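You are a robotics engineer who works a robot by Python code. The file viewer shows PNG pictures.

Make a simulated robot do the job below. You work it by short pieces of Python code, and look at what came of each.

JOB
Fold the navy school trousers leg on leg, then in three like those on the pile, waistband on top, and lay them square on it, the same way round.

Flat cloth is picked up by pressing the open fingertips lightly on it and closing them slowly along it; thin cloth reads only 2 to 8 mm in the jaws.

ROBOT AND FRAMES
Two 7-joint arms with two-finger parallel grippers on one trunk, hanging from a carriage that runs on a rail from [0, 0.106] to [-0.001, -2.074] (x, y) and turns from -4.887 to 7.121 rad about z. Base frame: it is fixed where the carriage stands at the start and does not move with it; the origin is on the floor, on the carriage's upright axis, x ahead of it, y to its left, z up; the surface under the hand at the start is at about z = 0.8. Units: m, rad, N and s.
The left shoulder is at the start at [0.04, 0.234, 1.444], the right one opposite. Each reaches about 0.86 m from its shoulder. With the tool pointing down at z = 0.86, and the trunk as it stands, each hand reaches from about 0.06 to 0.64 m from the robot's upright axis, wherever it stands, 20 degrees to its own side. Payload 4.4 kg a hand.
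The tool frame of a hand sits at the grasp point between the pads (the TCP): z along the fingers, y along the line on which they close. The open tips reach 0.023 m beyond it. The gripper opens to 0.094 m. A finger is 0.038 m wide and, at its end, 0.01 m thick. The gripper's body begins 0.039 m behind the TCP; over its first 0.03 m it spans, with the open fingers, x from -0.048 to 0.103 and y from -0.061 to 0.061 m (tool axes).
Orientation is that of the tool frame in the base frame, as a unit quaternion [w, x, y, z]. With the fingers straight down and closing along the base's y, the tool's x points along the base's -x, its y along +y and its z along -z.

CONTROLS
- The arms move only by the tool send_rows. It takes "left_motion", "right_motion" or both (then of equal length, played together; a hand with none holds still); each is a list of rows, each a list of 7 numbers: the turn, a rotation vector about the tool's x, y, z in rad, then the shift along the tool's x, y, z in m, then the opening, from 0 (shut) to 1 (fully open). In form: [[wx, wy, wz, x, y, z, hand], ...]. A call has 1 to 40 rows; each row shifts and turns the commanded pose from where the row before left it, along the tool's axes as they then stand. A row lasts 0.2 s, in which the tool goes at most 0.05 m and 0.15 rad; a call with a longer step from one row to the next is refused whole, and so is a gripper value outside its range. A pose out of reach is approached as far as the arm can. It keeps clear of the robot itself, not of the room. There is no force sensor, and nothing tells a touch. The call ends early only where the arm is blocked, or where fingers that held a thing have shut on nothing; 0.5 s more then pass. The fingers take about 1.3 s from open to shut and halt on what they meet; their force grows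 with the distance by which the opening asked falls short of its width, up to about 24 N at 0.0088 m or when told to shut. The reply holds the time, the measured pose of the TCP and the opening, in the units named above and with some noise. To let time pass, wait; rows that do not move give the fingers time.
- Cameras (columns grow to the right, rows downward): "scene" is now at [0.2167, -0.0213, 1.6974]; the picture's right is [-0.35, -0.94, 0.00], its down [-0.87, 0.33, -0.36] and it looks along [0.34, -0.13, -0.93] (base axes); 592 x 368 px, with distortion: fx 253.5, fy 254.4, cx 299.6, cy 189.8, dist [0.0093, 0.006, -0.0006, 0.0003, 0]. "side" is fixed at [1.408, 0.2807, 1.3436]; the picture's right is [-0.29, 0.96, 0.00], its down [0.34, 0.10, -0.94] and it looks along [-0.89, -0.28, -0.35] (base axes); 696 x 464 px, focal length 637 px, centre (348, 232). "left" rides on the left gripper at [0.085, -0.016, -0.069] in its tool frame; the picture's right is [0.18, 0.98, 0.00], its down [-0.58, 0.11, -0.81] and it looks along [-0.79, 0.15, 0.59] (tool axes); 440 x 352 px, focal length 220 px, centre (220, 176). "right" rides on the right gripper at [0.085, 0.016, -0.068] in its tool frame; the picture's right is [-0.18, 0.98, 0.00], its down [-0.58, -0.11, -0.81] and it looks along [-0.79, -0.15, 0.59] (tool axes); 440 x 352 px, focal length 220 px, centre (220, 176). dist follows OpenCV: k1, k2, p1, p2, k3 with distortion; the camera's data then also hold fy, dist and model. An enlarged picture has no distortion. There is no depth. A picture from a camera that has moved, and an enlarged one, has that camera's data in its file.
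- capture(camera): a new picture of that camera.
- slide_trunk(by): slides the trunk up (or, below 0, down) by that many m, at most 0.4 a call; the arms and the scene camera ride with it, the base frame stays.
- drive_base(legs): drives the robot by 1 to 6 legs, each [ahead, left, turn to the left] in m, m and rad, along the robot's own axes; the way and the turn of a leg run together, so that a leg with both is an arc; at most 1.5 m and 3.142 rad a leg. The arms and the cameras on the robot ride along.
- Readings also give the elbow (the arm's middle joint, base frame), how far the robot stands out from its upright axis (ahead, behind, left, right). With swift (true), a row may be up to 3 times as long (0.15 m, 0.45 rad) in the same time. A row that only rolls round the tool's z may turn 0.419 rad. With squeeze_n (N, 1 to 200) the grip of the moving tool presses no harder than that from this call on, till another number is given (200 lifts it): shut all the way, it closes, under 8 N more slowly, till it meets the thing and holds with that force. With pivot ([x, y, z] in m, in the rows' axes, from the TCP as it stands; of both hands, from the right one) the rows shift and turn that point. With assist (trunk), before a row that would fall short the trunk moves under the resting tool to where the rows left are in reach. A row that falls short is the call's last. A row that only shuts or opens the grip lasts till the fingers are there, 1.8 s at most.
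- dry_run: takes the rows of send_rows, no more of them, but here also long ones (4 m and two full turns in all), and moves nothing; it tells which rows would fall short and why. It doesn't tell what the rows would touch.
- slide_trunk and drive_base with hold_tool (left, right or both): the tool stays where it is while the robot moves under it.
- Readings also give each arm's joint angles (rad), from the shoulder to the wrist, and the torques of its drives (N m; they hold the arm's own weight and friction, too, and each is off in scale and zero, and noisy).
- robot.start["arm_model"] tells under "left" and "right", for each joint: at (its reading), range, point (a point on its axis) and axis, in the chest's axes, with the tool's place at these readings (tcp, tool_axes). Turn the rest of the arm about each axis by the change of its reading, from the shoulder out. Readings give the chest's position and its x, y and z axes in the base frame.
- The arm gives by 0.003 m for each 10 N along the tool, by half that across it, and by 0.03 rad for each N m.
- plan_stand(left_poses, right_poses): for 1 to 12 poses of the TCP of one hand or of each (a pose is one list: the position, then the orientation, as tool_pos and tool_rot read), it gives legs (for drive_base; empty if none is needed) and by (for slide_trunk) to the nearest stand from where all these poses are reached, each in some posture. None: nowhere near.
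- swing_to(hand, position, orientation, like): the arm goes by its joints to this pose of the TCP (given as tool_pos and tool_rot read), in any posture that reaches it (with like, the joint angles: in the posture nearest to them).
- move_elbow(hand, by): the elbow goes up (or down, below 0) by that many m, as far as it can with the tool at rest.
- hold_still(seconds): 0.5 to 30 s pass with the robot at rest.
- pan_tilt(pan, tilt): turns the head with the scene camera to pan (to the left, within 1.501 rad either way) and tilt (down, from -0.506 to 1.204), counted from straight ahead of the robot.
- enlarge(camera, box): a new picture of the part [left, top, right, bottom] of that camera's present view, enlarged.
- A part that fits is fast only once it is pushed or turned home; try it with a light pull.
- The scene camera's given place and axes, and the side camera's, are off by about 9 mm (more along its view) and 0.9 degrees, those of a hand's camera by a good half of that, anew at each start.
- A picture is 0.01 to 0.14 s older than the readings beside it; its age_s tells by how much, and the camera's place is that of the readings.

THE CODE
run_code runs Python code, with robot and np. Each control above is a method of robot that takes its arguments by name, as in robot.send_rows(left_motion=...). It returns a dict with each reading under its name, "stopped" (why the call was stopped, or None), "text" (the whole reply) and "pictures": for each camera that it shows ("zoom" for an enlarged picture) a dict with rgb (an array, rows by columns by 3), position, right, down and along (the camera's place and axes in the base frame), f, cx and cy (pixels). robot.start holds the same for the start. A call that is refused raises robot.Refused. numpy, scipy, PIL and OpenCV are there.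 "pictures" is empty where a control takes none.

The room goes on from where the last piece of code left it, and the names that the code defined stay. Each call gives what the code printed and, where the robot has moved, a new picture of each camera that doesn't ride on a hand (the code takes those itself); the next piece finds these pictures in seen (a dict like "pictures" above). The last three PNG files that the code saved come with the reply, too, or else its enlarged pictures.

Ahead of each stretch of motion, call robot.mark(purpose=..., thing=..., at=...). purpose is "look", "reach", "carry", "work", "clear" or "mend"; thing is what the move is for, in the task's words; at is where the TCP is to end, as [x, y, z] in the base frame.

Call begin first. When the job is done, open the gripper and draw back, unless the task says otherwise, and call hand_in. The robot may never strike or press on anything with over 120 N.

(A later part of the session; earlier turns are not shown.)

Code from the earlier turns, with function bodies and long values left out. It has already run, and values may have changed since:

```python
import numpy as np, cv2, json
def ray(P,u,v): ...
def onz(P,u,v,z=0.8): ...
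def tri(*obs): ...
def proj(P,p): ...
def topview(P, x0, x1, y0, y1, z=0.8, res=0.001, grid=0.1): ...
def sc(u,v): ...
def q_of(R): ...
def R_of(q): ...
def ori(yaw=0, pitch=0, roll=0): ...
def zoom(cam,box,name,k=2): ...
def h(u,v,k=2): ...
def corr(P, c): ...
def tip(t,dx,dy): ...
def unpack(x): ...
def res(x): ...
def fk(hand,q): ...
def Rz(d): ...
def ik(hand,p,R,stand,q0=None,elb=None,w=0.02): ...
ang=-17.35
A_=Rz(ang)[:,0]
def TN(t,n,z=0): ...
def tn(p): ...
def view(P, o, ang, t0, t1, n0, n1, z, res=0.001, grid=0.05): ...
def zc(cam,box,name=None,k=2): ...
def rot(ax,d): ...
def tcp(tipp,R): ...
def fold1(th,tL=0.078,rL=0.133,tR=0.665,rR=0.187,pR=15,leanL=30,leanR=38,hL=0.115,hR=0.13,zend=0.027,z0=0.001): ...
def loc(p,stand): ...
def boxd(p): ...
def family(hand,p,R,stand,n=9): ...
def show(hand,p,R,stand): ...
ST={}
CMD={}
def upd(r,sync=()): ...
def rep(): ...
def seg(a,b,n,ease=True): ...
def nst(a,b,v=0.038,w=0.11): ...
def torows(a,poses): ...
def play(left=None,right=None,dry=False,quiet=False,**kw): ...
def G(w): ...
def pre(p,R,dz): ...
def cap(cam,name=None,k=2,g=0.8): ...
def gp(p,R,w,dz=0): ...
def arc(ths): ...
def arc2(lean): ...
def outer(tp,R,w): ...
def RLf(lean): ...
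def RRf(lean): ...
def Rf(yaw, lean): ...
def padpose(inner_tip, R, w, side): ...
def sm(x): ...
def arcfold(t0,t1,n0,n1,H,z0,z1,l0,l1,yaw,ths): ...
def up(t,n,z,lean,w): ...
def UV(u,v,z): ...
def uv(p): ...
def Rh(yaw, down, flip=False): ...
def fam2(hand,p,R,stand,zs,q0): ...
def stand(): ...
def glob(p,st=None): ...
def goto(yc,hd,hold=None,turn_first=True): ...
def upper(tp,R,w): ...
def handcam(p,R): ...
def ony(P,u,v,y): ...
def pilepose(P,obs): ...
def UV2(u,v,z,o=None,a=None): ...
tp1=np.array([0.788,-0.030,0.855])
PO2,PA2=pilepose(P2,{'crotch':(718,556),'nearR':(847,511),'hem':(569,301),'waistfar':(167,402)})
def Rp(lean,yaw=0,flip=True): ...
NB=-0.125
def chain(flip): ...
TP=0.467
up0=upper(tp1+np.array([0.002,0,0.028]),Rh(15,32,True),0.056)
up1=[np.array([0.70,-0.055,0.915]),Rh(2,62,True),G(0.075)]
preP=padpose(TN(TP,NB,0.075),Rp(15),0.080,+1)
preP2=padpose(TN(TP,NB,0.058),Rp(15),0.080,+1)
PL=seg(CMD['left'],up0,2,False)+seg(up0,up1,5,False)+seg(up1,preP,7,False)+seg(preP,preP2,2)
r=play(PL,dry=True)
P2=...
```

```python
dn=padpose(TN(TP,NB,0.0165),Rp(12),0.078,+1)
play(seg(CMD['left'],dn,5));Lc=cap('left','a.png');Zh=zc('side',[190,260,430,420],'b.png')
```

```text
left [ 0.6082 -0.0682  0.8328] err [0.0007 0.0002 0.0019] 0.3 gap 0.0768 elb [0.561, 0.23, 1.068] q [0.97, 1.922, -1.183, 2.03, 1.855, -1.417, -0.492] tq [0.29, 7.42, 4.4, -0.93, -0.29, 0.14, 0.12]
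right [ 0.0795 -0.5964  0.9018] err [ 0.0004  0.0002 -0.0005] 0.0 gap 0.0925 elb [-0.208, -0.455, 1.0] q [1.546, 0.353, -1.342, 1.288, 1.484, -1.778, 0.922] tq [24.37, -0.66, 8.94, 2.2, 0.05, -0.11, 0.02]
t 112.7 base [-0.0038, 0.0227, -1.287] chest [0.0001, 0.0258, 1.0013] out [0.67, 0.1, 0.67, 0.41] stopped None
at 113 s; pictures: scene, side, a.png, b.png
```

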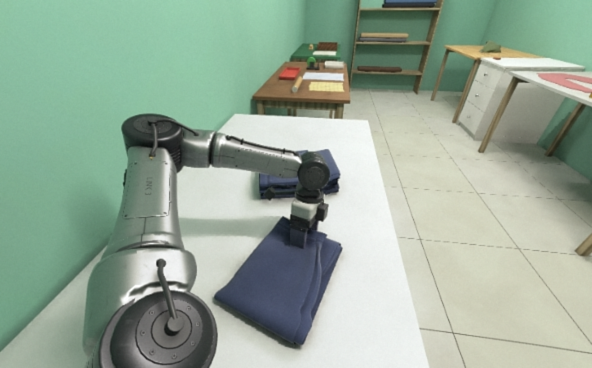

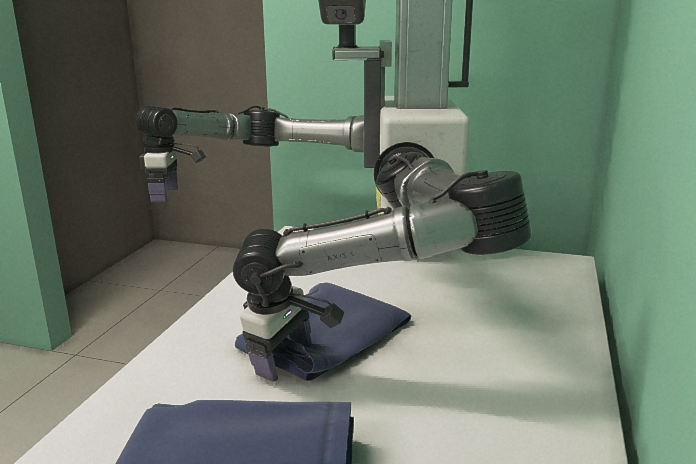

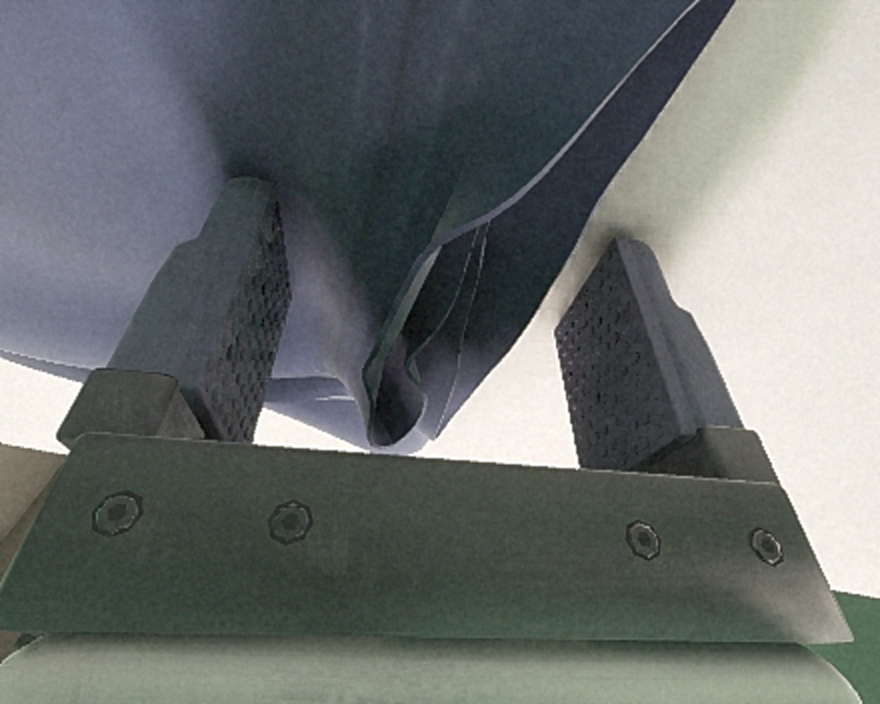

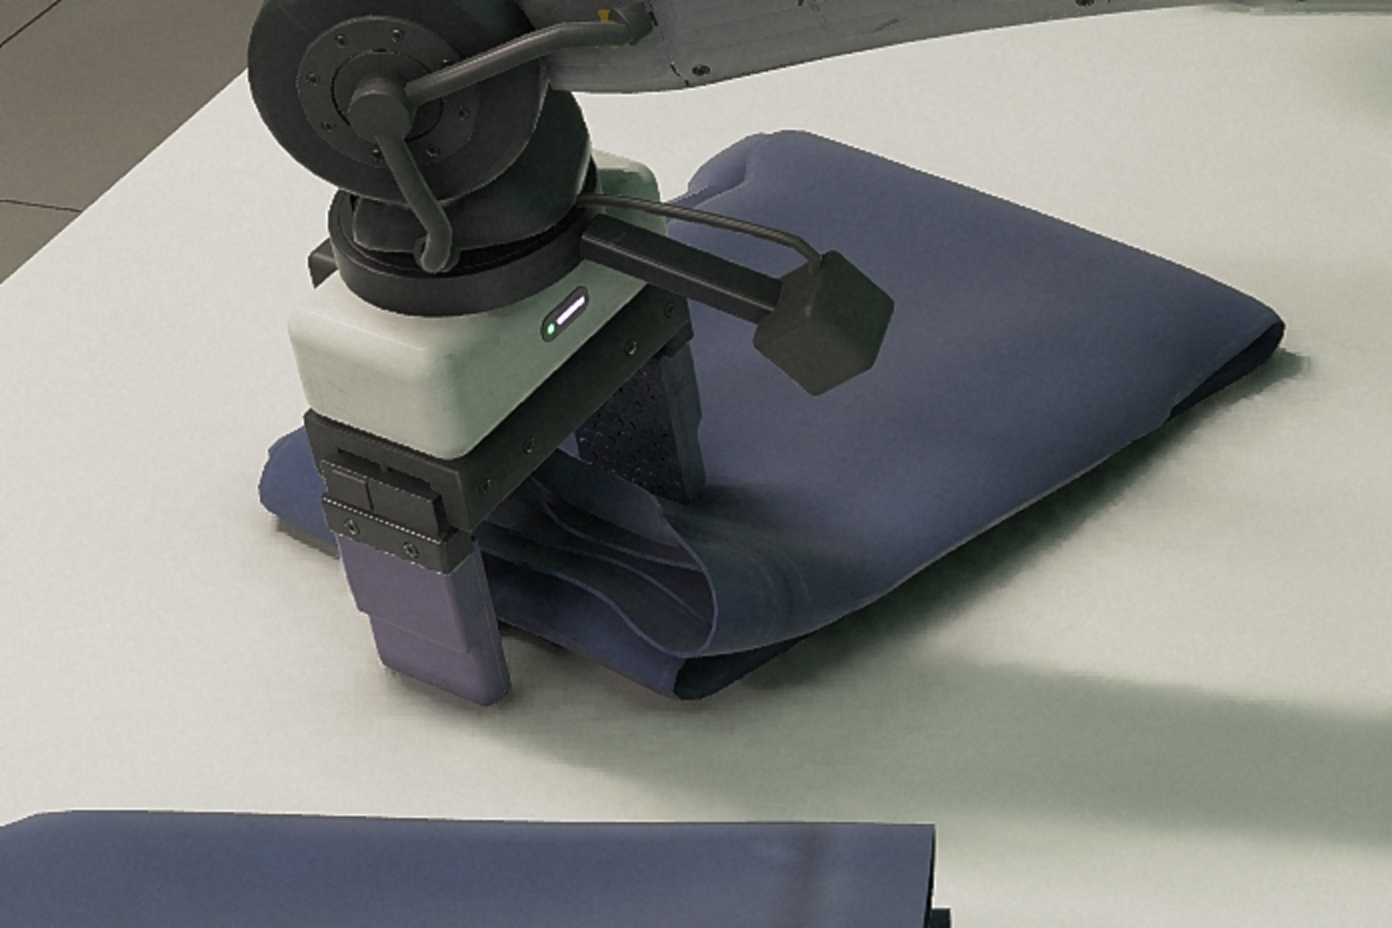

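```python
def sweep(ws,zi=0.0175):
    out=[]
    for w in ws:
        th=12
        for _ in range(5): th=np.degrees(np.arcsin(min(0.7,(zi-(0.008*np.sin(np.radians(th))-0.001))/w)))
        out.append(padpose(TN(TP,NB,zi),Rp(min(th,34)),w,+1))
    return out
play(sweep([0.072,0.066,0.060,0.055,0.050,0.045,0.040]));Lc=cap('left','a.png');Zh=zc('side',[190,260,430,420],'b.png')
```

```text
left [ 0.5963 -0.0644  0.8332] err [ 0.0037 -0.0007  0.0022] 0.6 gap 0.0405 elb [0.566, 0.223, 1.063] q [0.962, 1.895, -1.192, 1.977, 2.005, -1.501, -0.538] tq [1.64, 7.28, 5.09, 1.65, 0.91, -0.54, -0.08]
right [ 0.0808 -0.5967  0.9019] err [ 0.0017 -0.0001 -0.0004] 0.0 gap 0.0925 elb [-0.208, -0.455, 1.0] q [1.546, 0.353, -1.34, 1.288, 1.484, -1.778, 0.922] tq [24.89, -0.46, 9.36, 2.25, 0.05, -0.14, -0.03]
t 114.6 base [-0.0038, 0.0227, -1.287] chest [0.0013, 0.0255, 1.001] out [0.67, 0.09, 0.67, 0.41] stopped None
at 115 s; pictures: scene, side, a.png, b.png
```

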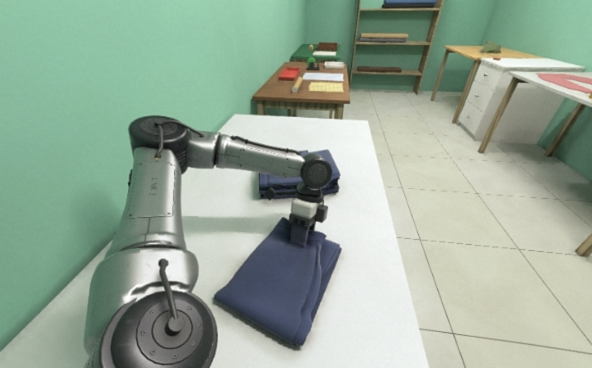

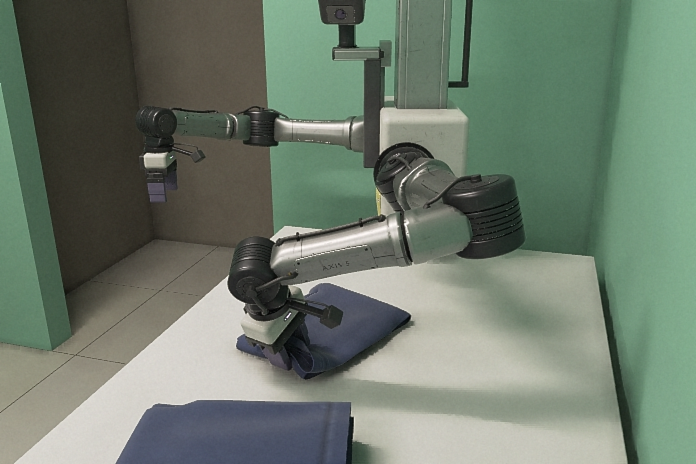

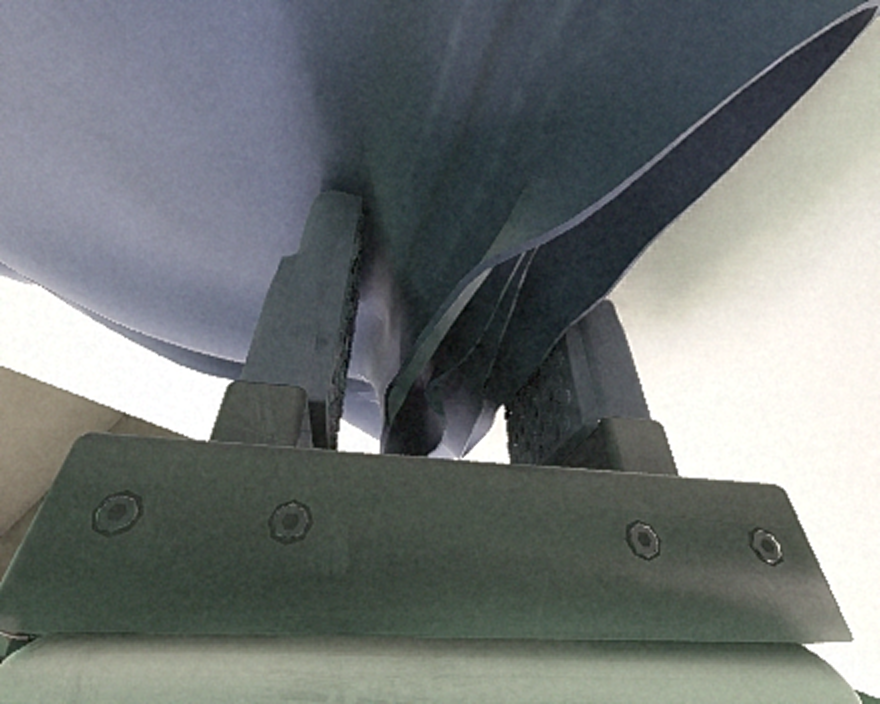

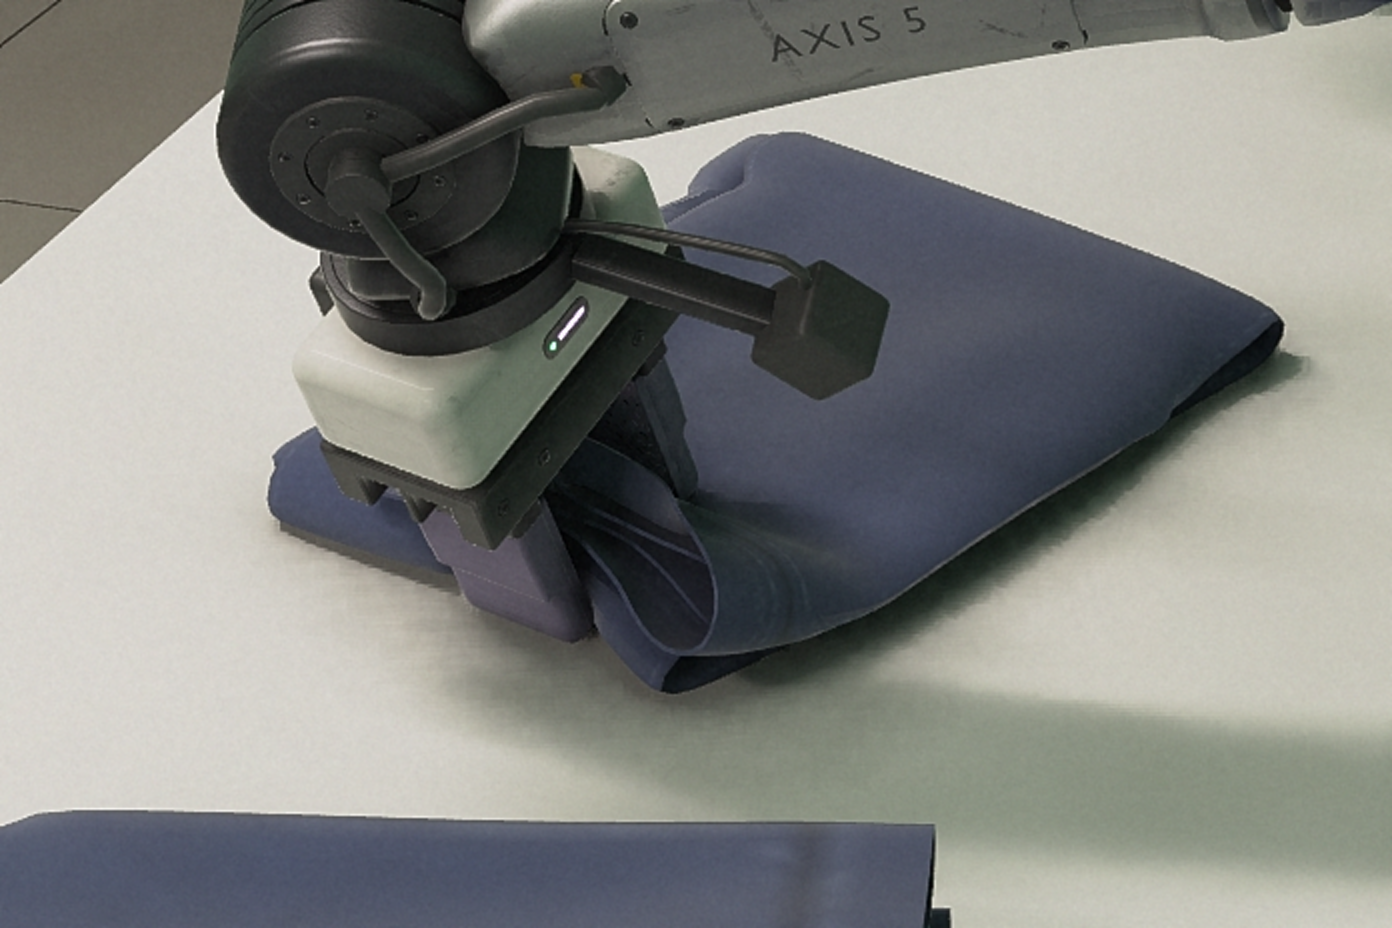

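```python
PL=sweep([0.035,0.031,0.027,0.024]);PL.append([PL[-1][0],PL[-1][1],0])
play(PL);Lc=cap('left','a.png');Zh=zc('side',[220,300,370,400],'b.png');zc('scene',[250,190,360,259],'c.png')
```

```text
left [ 0.5897 -0.0627  0.8309] err [ 0.0015 -0.0003  0.001 ] 0.5 gap 0.0188 elb [0.575, 0.208, 1.053] q [0.942, 1.843, -1.21, 1.881, 2.161, -1.616, -0.599] tq [2.84, 7.65, 5.81, 0.23, 0.02, 0.14, 0.11]
right [ 0.0799 -0.5965  0.9017] err [ 0.0008  0.0001 -0.0006] 0.0 gap 0.0925 elb [-0.208, -0.455, 1.0] q [1.546, 0.353, -1.34, 1.288, 1.484, -1.778, 0.922] tq [25.18, -1.11, 8.82, 2.37, 0.04, -0.08, 0.0]
t 116.5 base [-0.0038, 0.0227, -1.287] chest [0.0006, 0.0258, 1.001] out [0.67, 0.09, 0.68, 0.41] stopped None
at 117 s; pictures: scene, side, a.png, b.png, c.png
```

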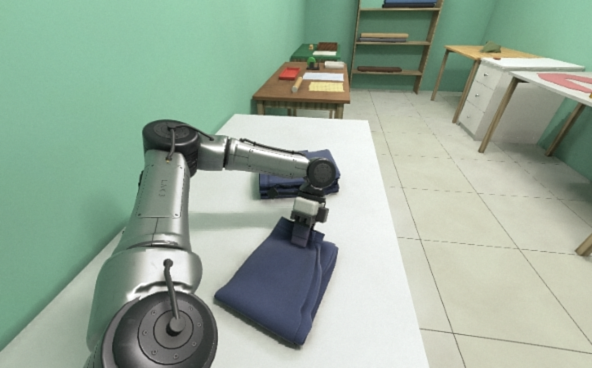

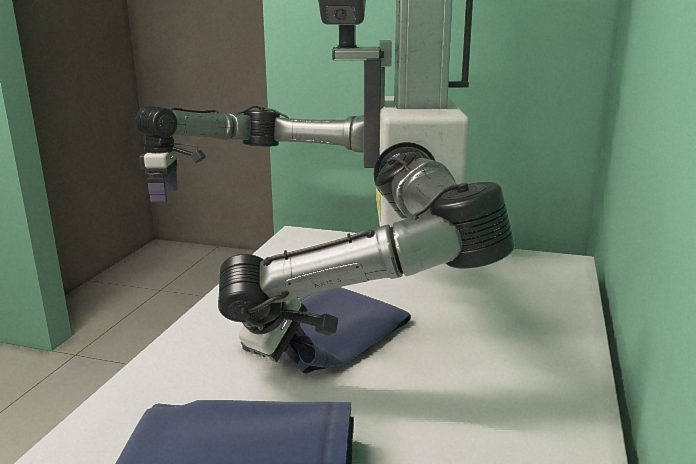

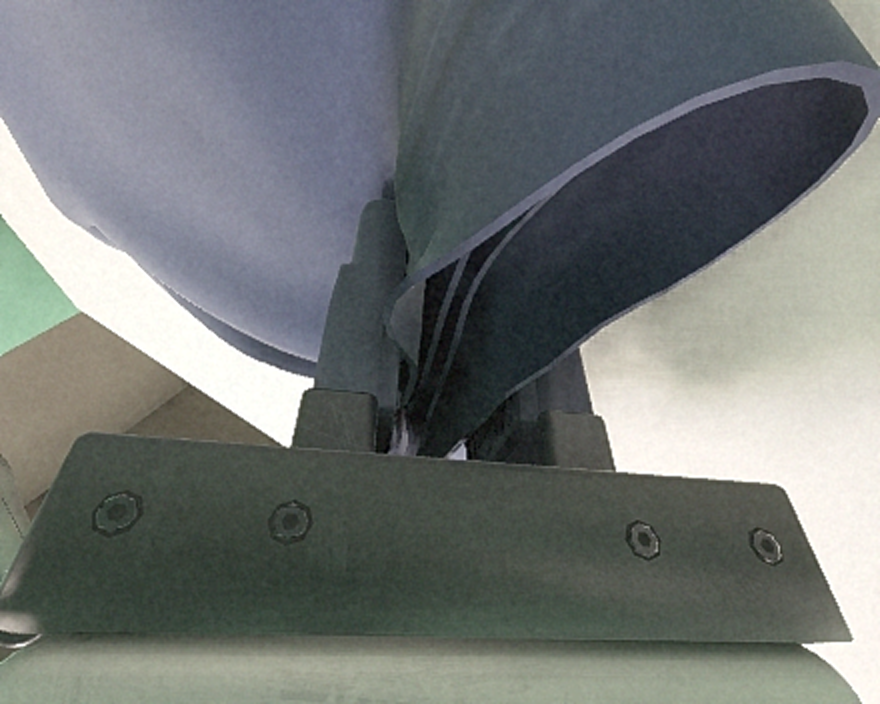

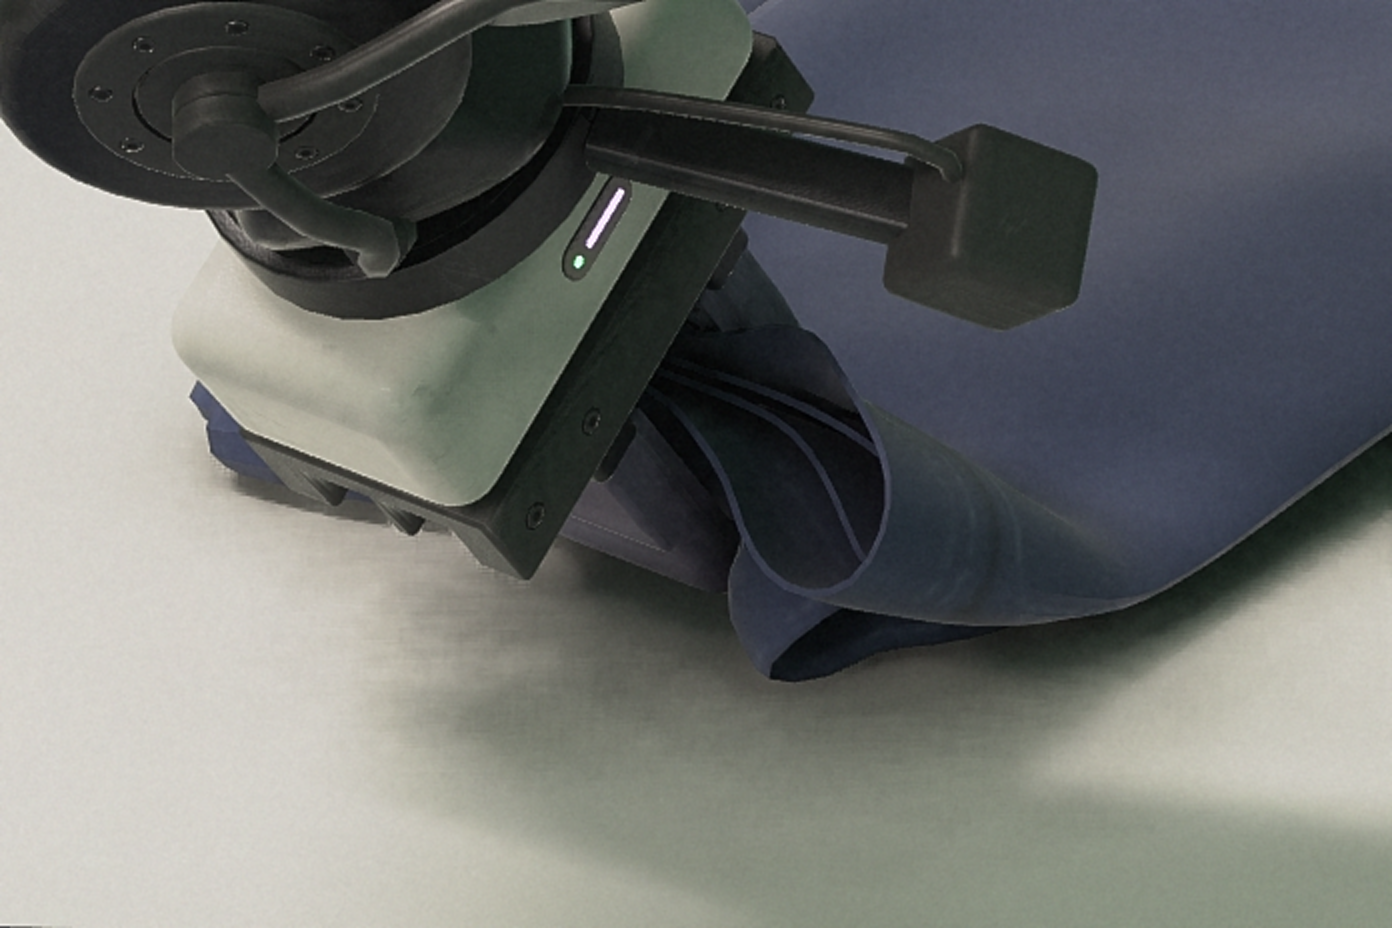

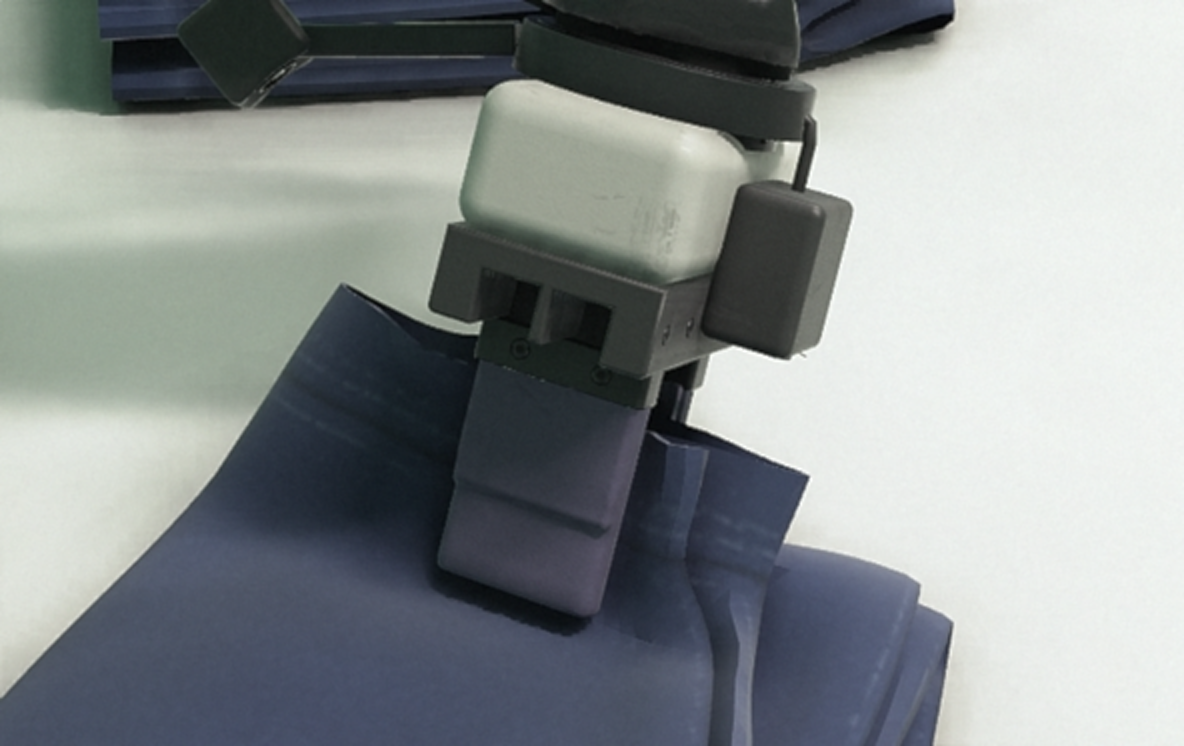

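```python
def tp_(p,R,g=0): return [tcp(np.array(p,float),R),R,g]
a=tp_(TN(0.462,NB,0.125),Rp(28))
robot.mark(purpose='carry',thing='folded navy trousers to the pile',at=[float(x) for x in UV2(0.025,0.1,0.9)])
play(seg(CMD['left'],a,6));Lc=cap('left','a.png');Zh=zc('side',[190,200,460,400],'b.png');zc('scene',[200,170,420,350],'c.png')
```

```text
left [ 0.5719 -0.0563  0.9442] err [-0.0001  0.001  -0.0011] 0.2 gap 0.0182 elb [0.557, 0.236, 1.07] q [1.051, 1.929, -0.963, 1.981, 2.218, -1.819, -0.415] tq [3.44, 7.14, 8.21, -1.47, 0.5, -0.26, 0.09]
right [ 0.0788 -0.5965  0.9017] err [-0.0003  0.0001 -0.0006] 0.0 gap 0.0925 elb [-0.208, -0.455, 1.0] q [1.546, 0.353, -1.342, 1.288, 1.484, -1.777, 0.922] tq [24.73, -1.03, 9.09, 1.64, 0.05, -0.16, -0.02]
t 118.2 base [-0.0038, 0.0226, -1.287] chest [-0.0004, 0.0258, 1.0015] out [0.67, 0.1, 0.67, 0.41] stopped None
at 119 s; pictures: scene, side, a.png, b.png, c.png
```

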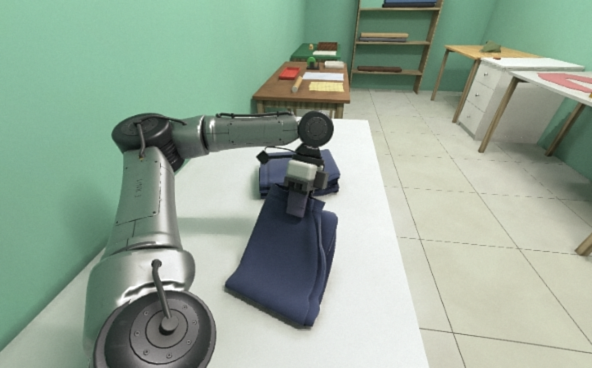

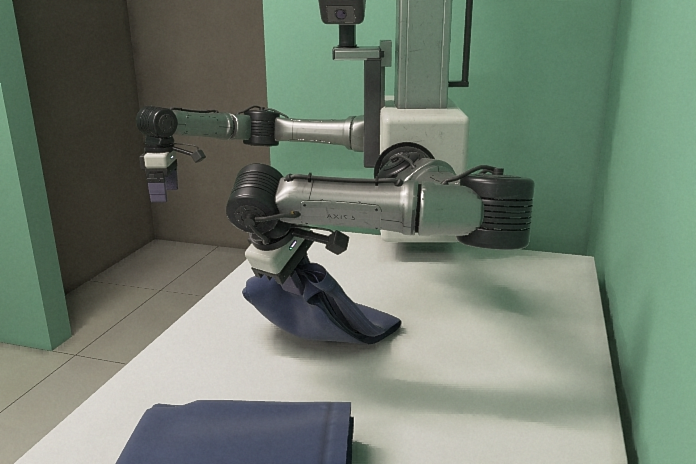

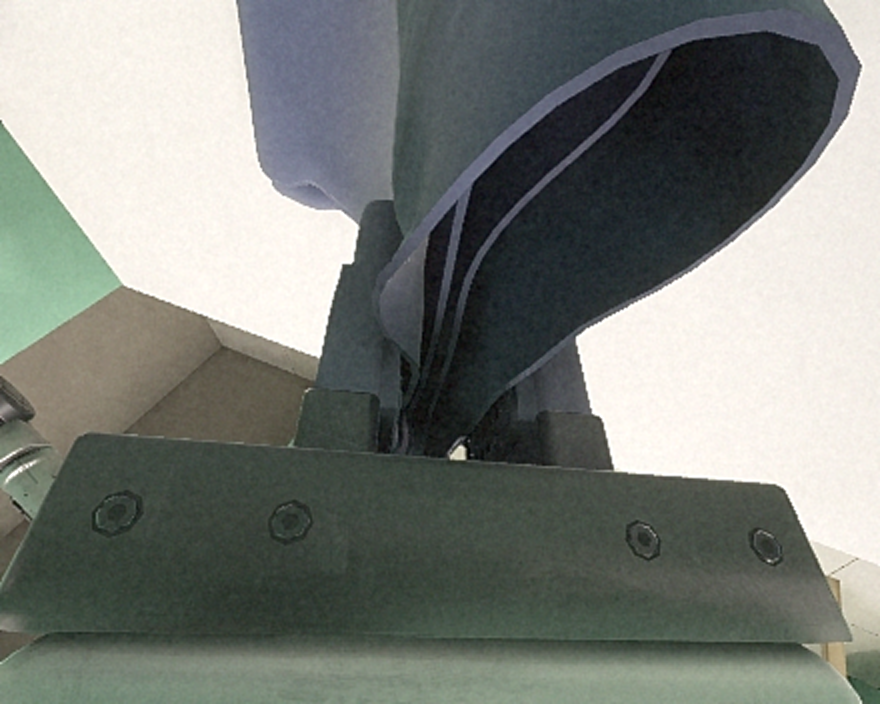

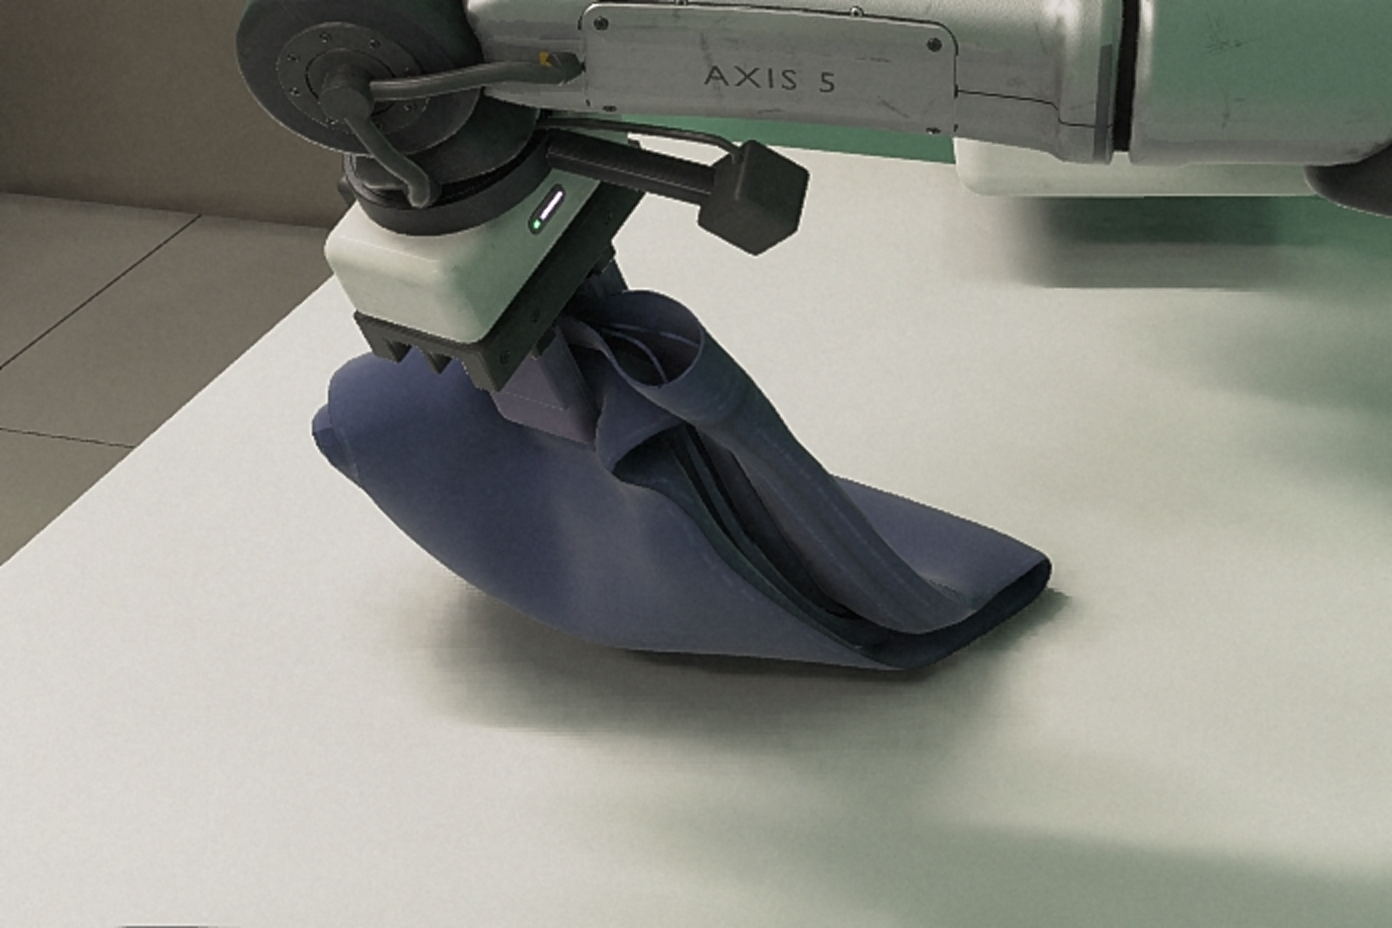

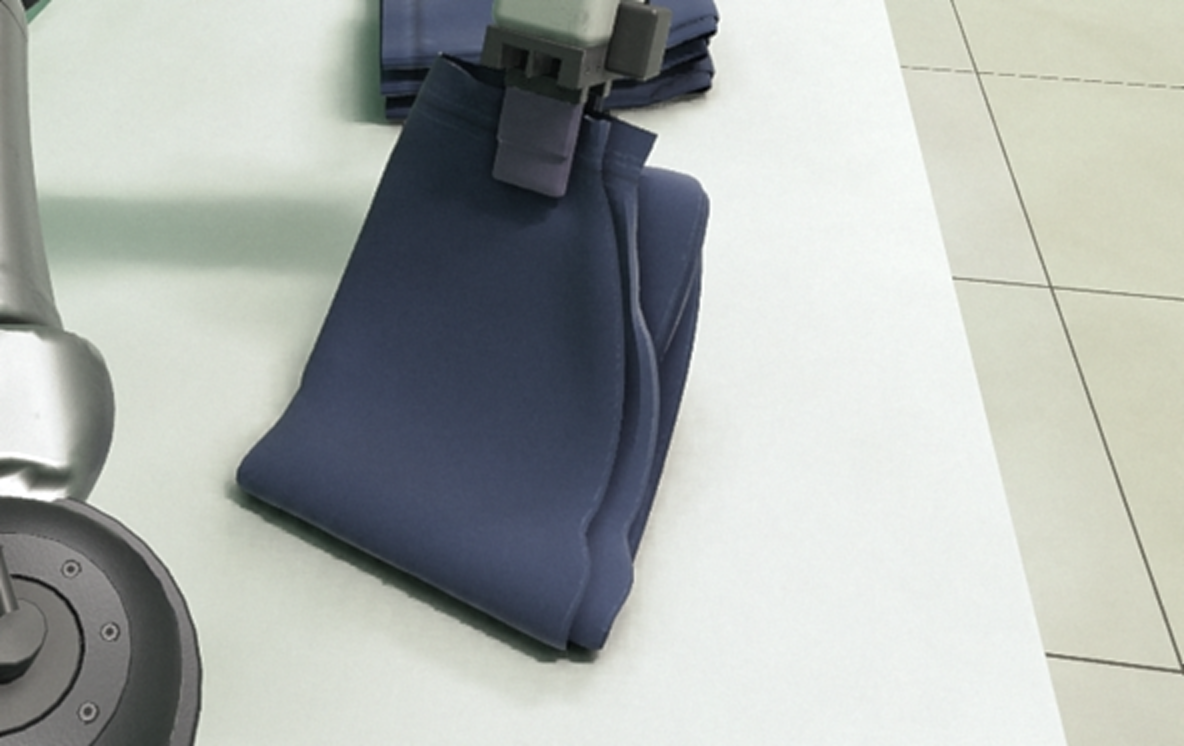

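```python
DY=PA2-90-(ang+180)+360;print(DY)
from scipy.interpolate import CubicSpline
def curve(keys,n,ease=True):
    # keys: (tip xyz, lean, yaw); smooth path through them
    K=np.array([list(k[0])+[k[1],k[2]] for k in keys])
    d=np.maximum(np.linalg.norm(np.diff(K[:,:3],axis=0),axis=1)/0.035,np.linalg.norm(np.diff(K[:,3:],axis=0),axis=1)/6.0)
    t=np.r_[0,np.cumsum(d)];cs=CubicSpline(t,K,bc_type='natural');out=[]
    for i in range(1,n+1):
        f=i/n
        if ease: f=0.6*f+0.4*sm(f)
        k=cs(f*t[-1]);out.append(tp_(k[:3],Rp(k[3],k[4])))
    return out
keys=[(TN(0.462,NB,0.125),28,0),(TN(0.455,NB,0.255),10,8),([0.68,-0.06,1.105],10,60),(UV2(0.215,0.097,1.105)+[0,0.06,0],28,DY)]
PL=curve(keys,29)
print(max(np.linalg.norm(r_[:3]) for r_ in torows(CMD['left'],PL)),max(np.linalg.norm(r_[3:6]) for r_ in torows(CMD['left'],PL)))
r=play(PL,dry=True)
if 'every row' in r['text']:
    play(PL);Zh=zc('side',[100,100,460,460],'a.png');zc('scene',[200,60,420,230],'b.png')
```

```text
123.39018935397326
0.11962811512828812 0.02478791749532018
DRY: every row is in reach
left [ 0.8937 -0.0228  1.1238] err [-0.0001  0.0005 -0.0015] 0.4 gap 0.0139 elb [0.567, 0.112, 1.168] q [-0.044, 2.061, -0.253, 0.559, 2.484, -1.555, 0.614] tq [9.52, 20.77, 4.34, -3.45, 0.5, 0.43, 0.17]
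right [ 0.0788 -0.5965  0.9016] err [-0.0003  0.0001 -0.0007] 0.0 gap 0.0925 elb [-0.208, -0.455, 0.999] q [1.548, 0.353, -1.34, 1.288, 1.484, -1.778, 0.922] tq [24.86, -1.46, 9.15, 1.98, 0.11, -0.1, -0.03]
t 124.7 base [-0.0038, 0.0227, -1.287] chest [-0.0005, 0.0258, 1.0007] out [0.67, 0.09, 0.9, 0.41] stopped None
at 126 s; pictures: scene, side, a.png, b.png
```

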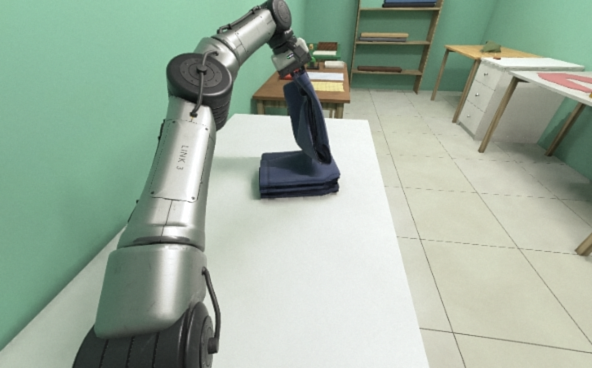

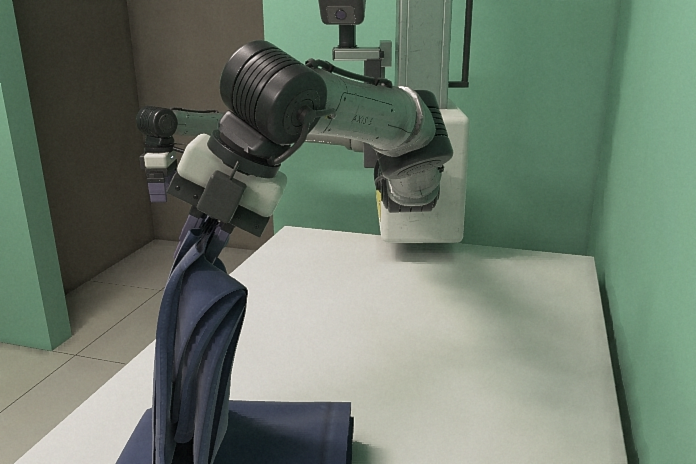

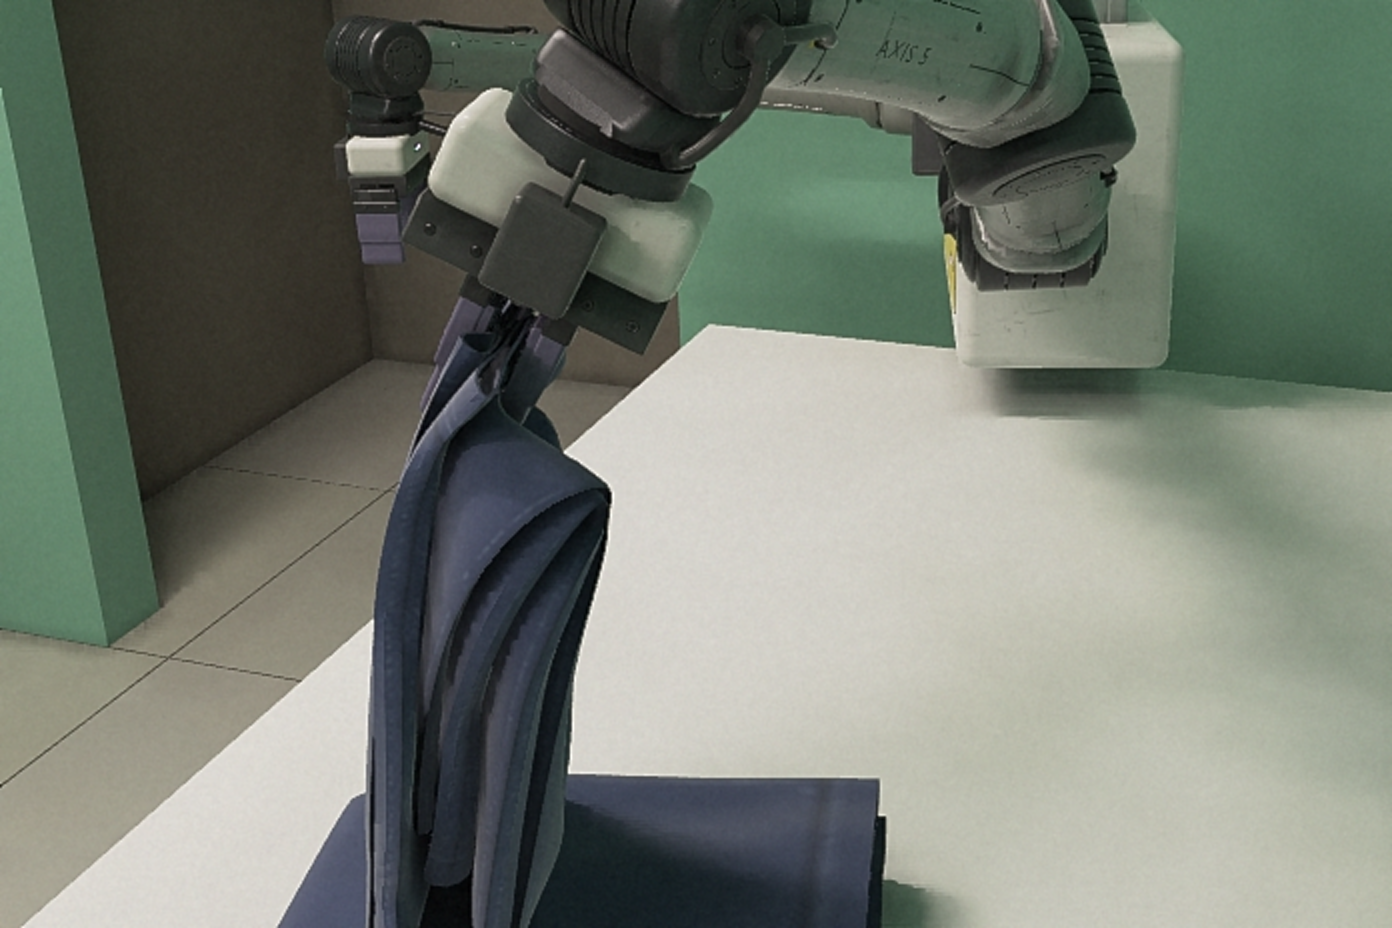

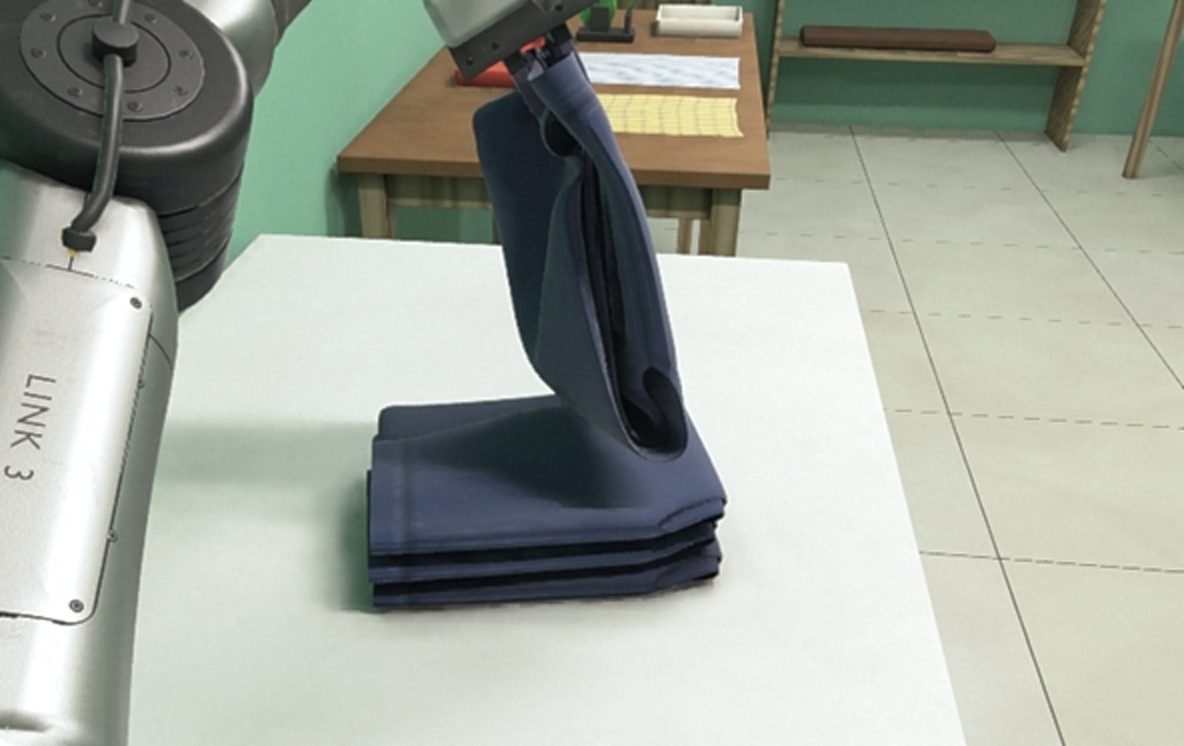

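```python
Zc=zc('scene',[200,60,420,230])
def uv2(p):
    p=np.array(p)-PO2;return np.array([-p@Rz(PA2)[:,1],p@Rz(PA2)[:,0],p[2]])
def onv(P,u,v,vv):
    o,d=ray(P,u,v);a=Rz(PA2)[:,0];return uv2(o+d*((PO2+vv*a-o)@a)/(d@a))
pilepose(Zc,{'crotch':(659,525),'nearR':(726,500),'waistfar':(373,441),'botcrotch':(655,586)})
for n,uv_,vs in [('bottom near',(662,461),[0,0.01,0.02]),('crotch',(652,370),[0,0.01]),('bottom far',(553,392),[0.18,0.2]),('knee far',(473,118),[0.18,0.19]),('knee near',(548,125),[0.04]),('waist near',(575,55),[0.02])]:
    print(n,[onv(Zc,*h(*uv_),v) for v in vs])
print(uv2(np.array(ST['left_tool_pos'])+0.023*R_of(ST['left_tool_rot'])[:,2]))
print(uv2(tri((Zh,*h(610,490)),(Zc,*h(473,118)))[0]))
Lc=cap('left','a.png')
```

```text
turn -0.8 corner [0.7505 0.0874] centre shift [-0.3317 -0.0534] resid [0.0006 0.0029 0.0018 0.0046]
bottom near [array([ 0.2017, -0.    ,  0.911 ]), array([0.2045, 0.01  , 0.9049]), array([0.2073, 0.02  , 0.8988])]
crotch [array([ 0.1906, -0.    ,  0.9789]), array([0.1933, 0.01  , 0.9738])]
bottom far [array([0.1564, 0.18  , 0.8748]), array([0.1597, 0.2   , 0.8645])]
knee far [array([0.0984, 0.18  , 1.0905]), array([0.0993, 0.19  , 1.0879])]
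knee near [array([0.1292, 0.04  , 1.1204])]
waist near [array([0.1409, 0.02  , 1.1619])]
[0.1567 0.1137 1.1034]
[0.0965 0.1631 1.0946]
at 126 s; pictures: a.png
```

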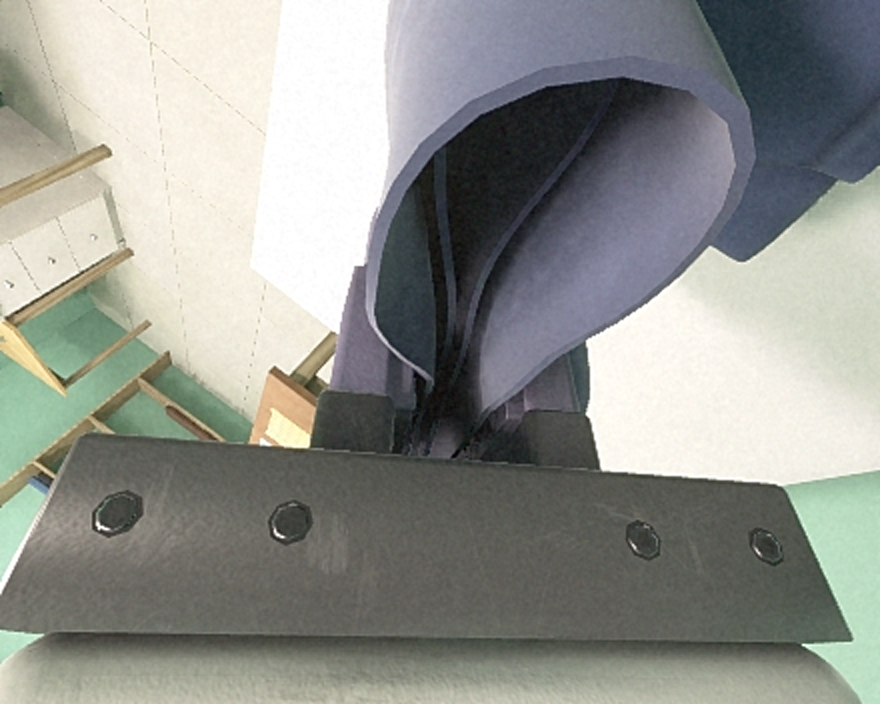

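```python
PO2,PA2=np.array([0.748,0.087,0]),15.4
for uv_ in [(385,925),(500,925),(378,600),(560,800)]: print([onv(Zh,*h(*uv_),v) for v in (0.18,0.2)])
print('pile corner by side',uv2(onz(Zh,*h(878,779),0.860)))
for uv_ in [(662,461),(688,420),(618,420)]: print(onv(Zc,*h(*uv_),0.012))
Zs2=zc('scene',[280,120,350,180],'a.png')
Zs3=zc('side',[120,360,300,464],'b.png')
```

```text
[array([0.1883, 0.18  , 0.9183]), array([0.1804, 0.2   , 0.9353])]
[array([0.1438, 0.18  , 0.9189]), array([0.1376, 0.2   , 0.9358])]
[array([0.1752, 0.18  , 1.0604]), array([0.1678, 0.2   , 1.0717])]
[array([0.1165, 0.18  , 0.9765]), array([0.1114, 0.2   , 0.9912])]
pile corner by side [0.002 0.002 0.86 ]
[0.2051 0.012  0.9027]
[0.221  0.012  0.9334]
[0.1729 0.012  0.9369]
at 126 s; pictures: a.png, b.png
```

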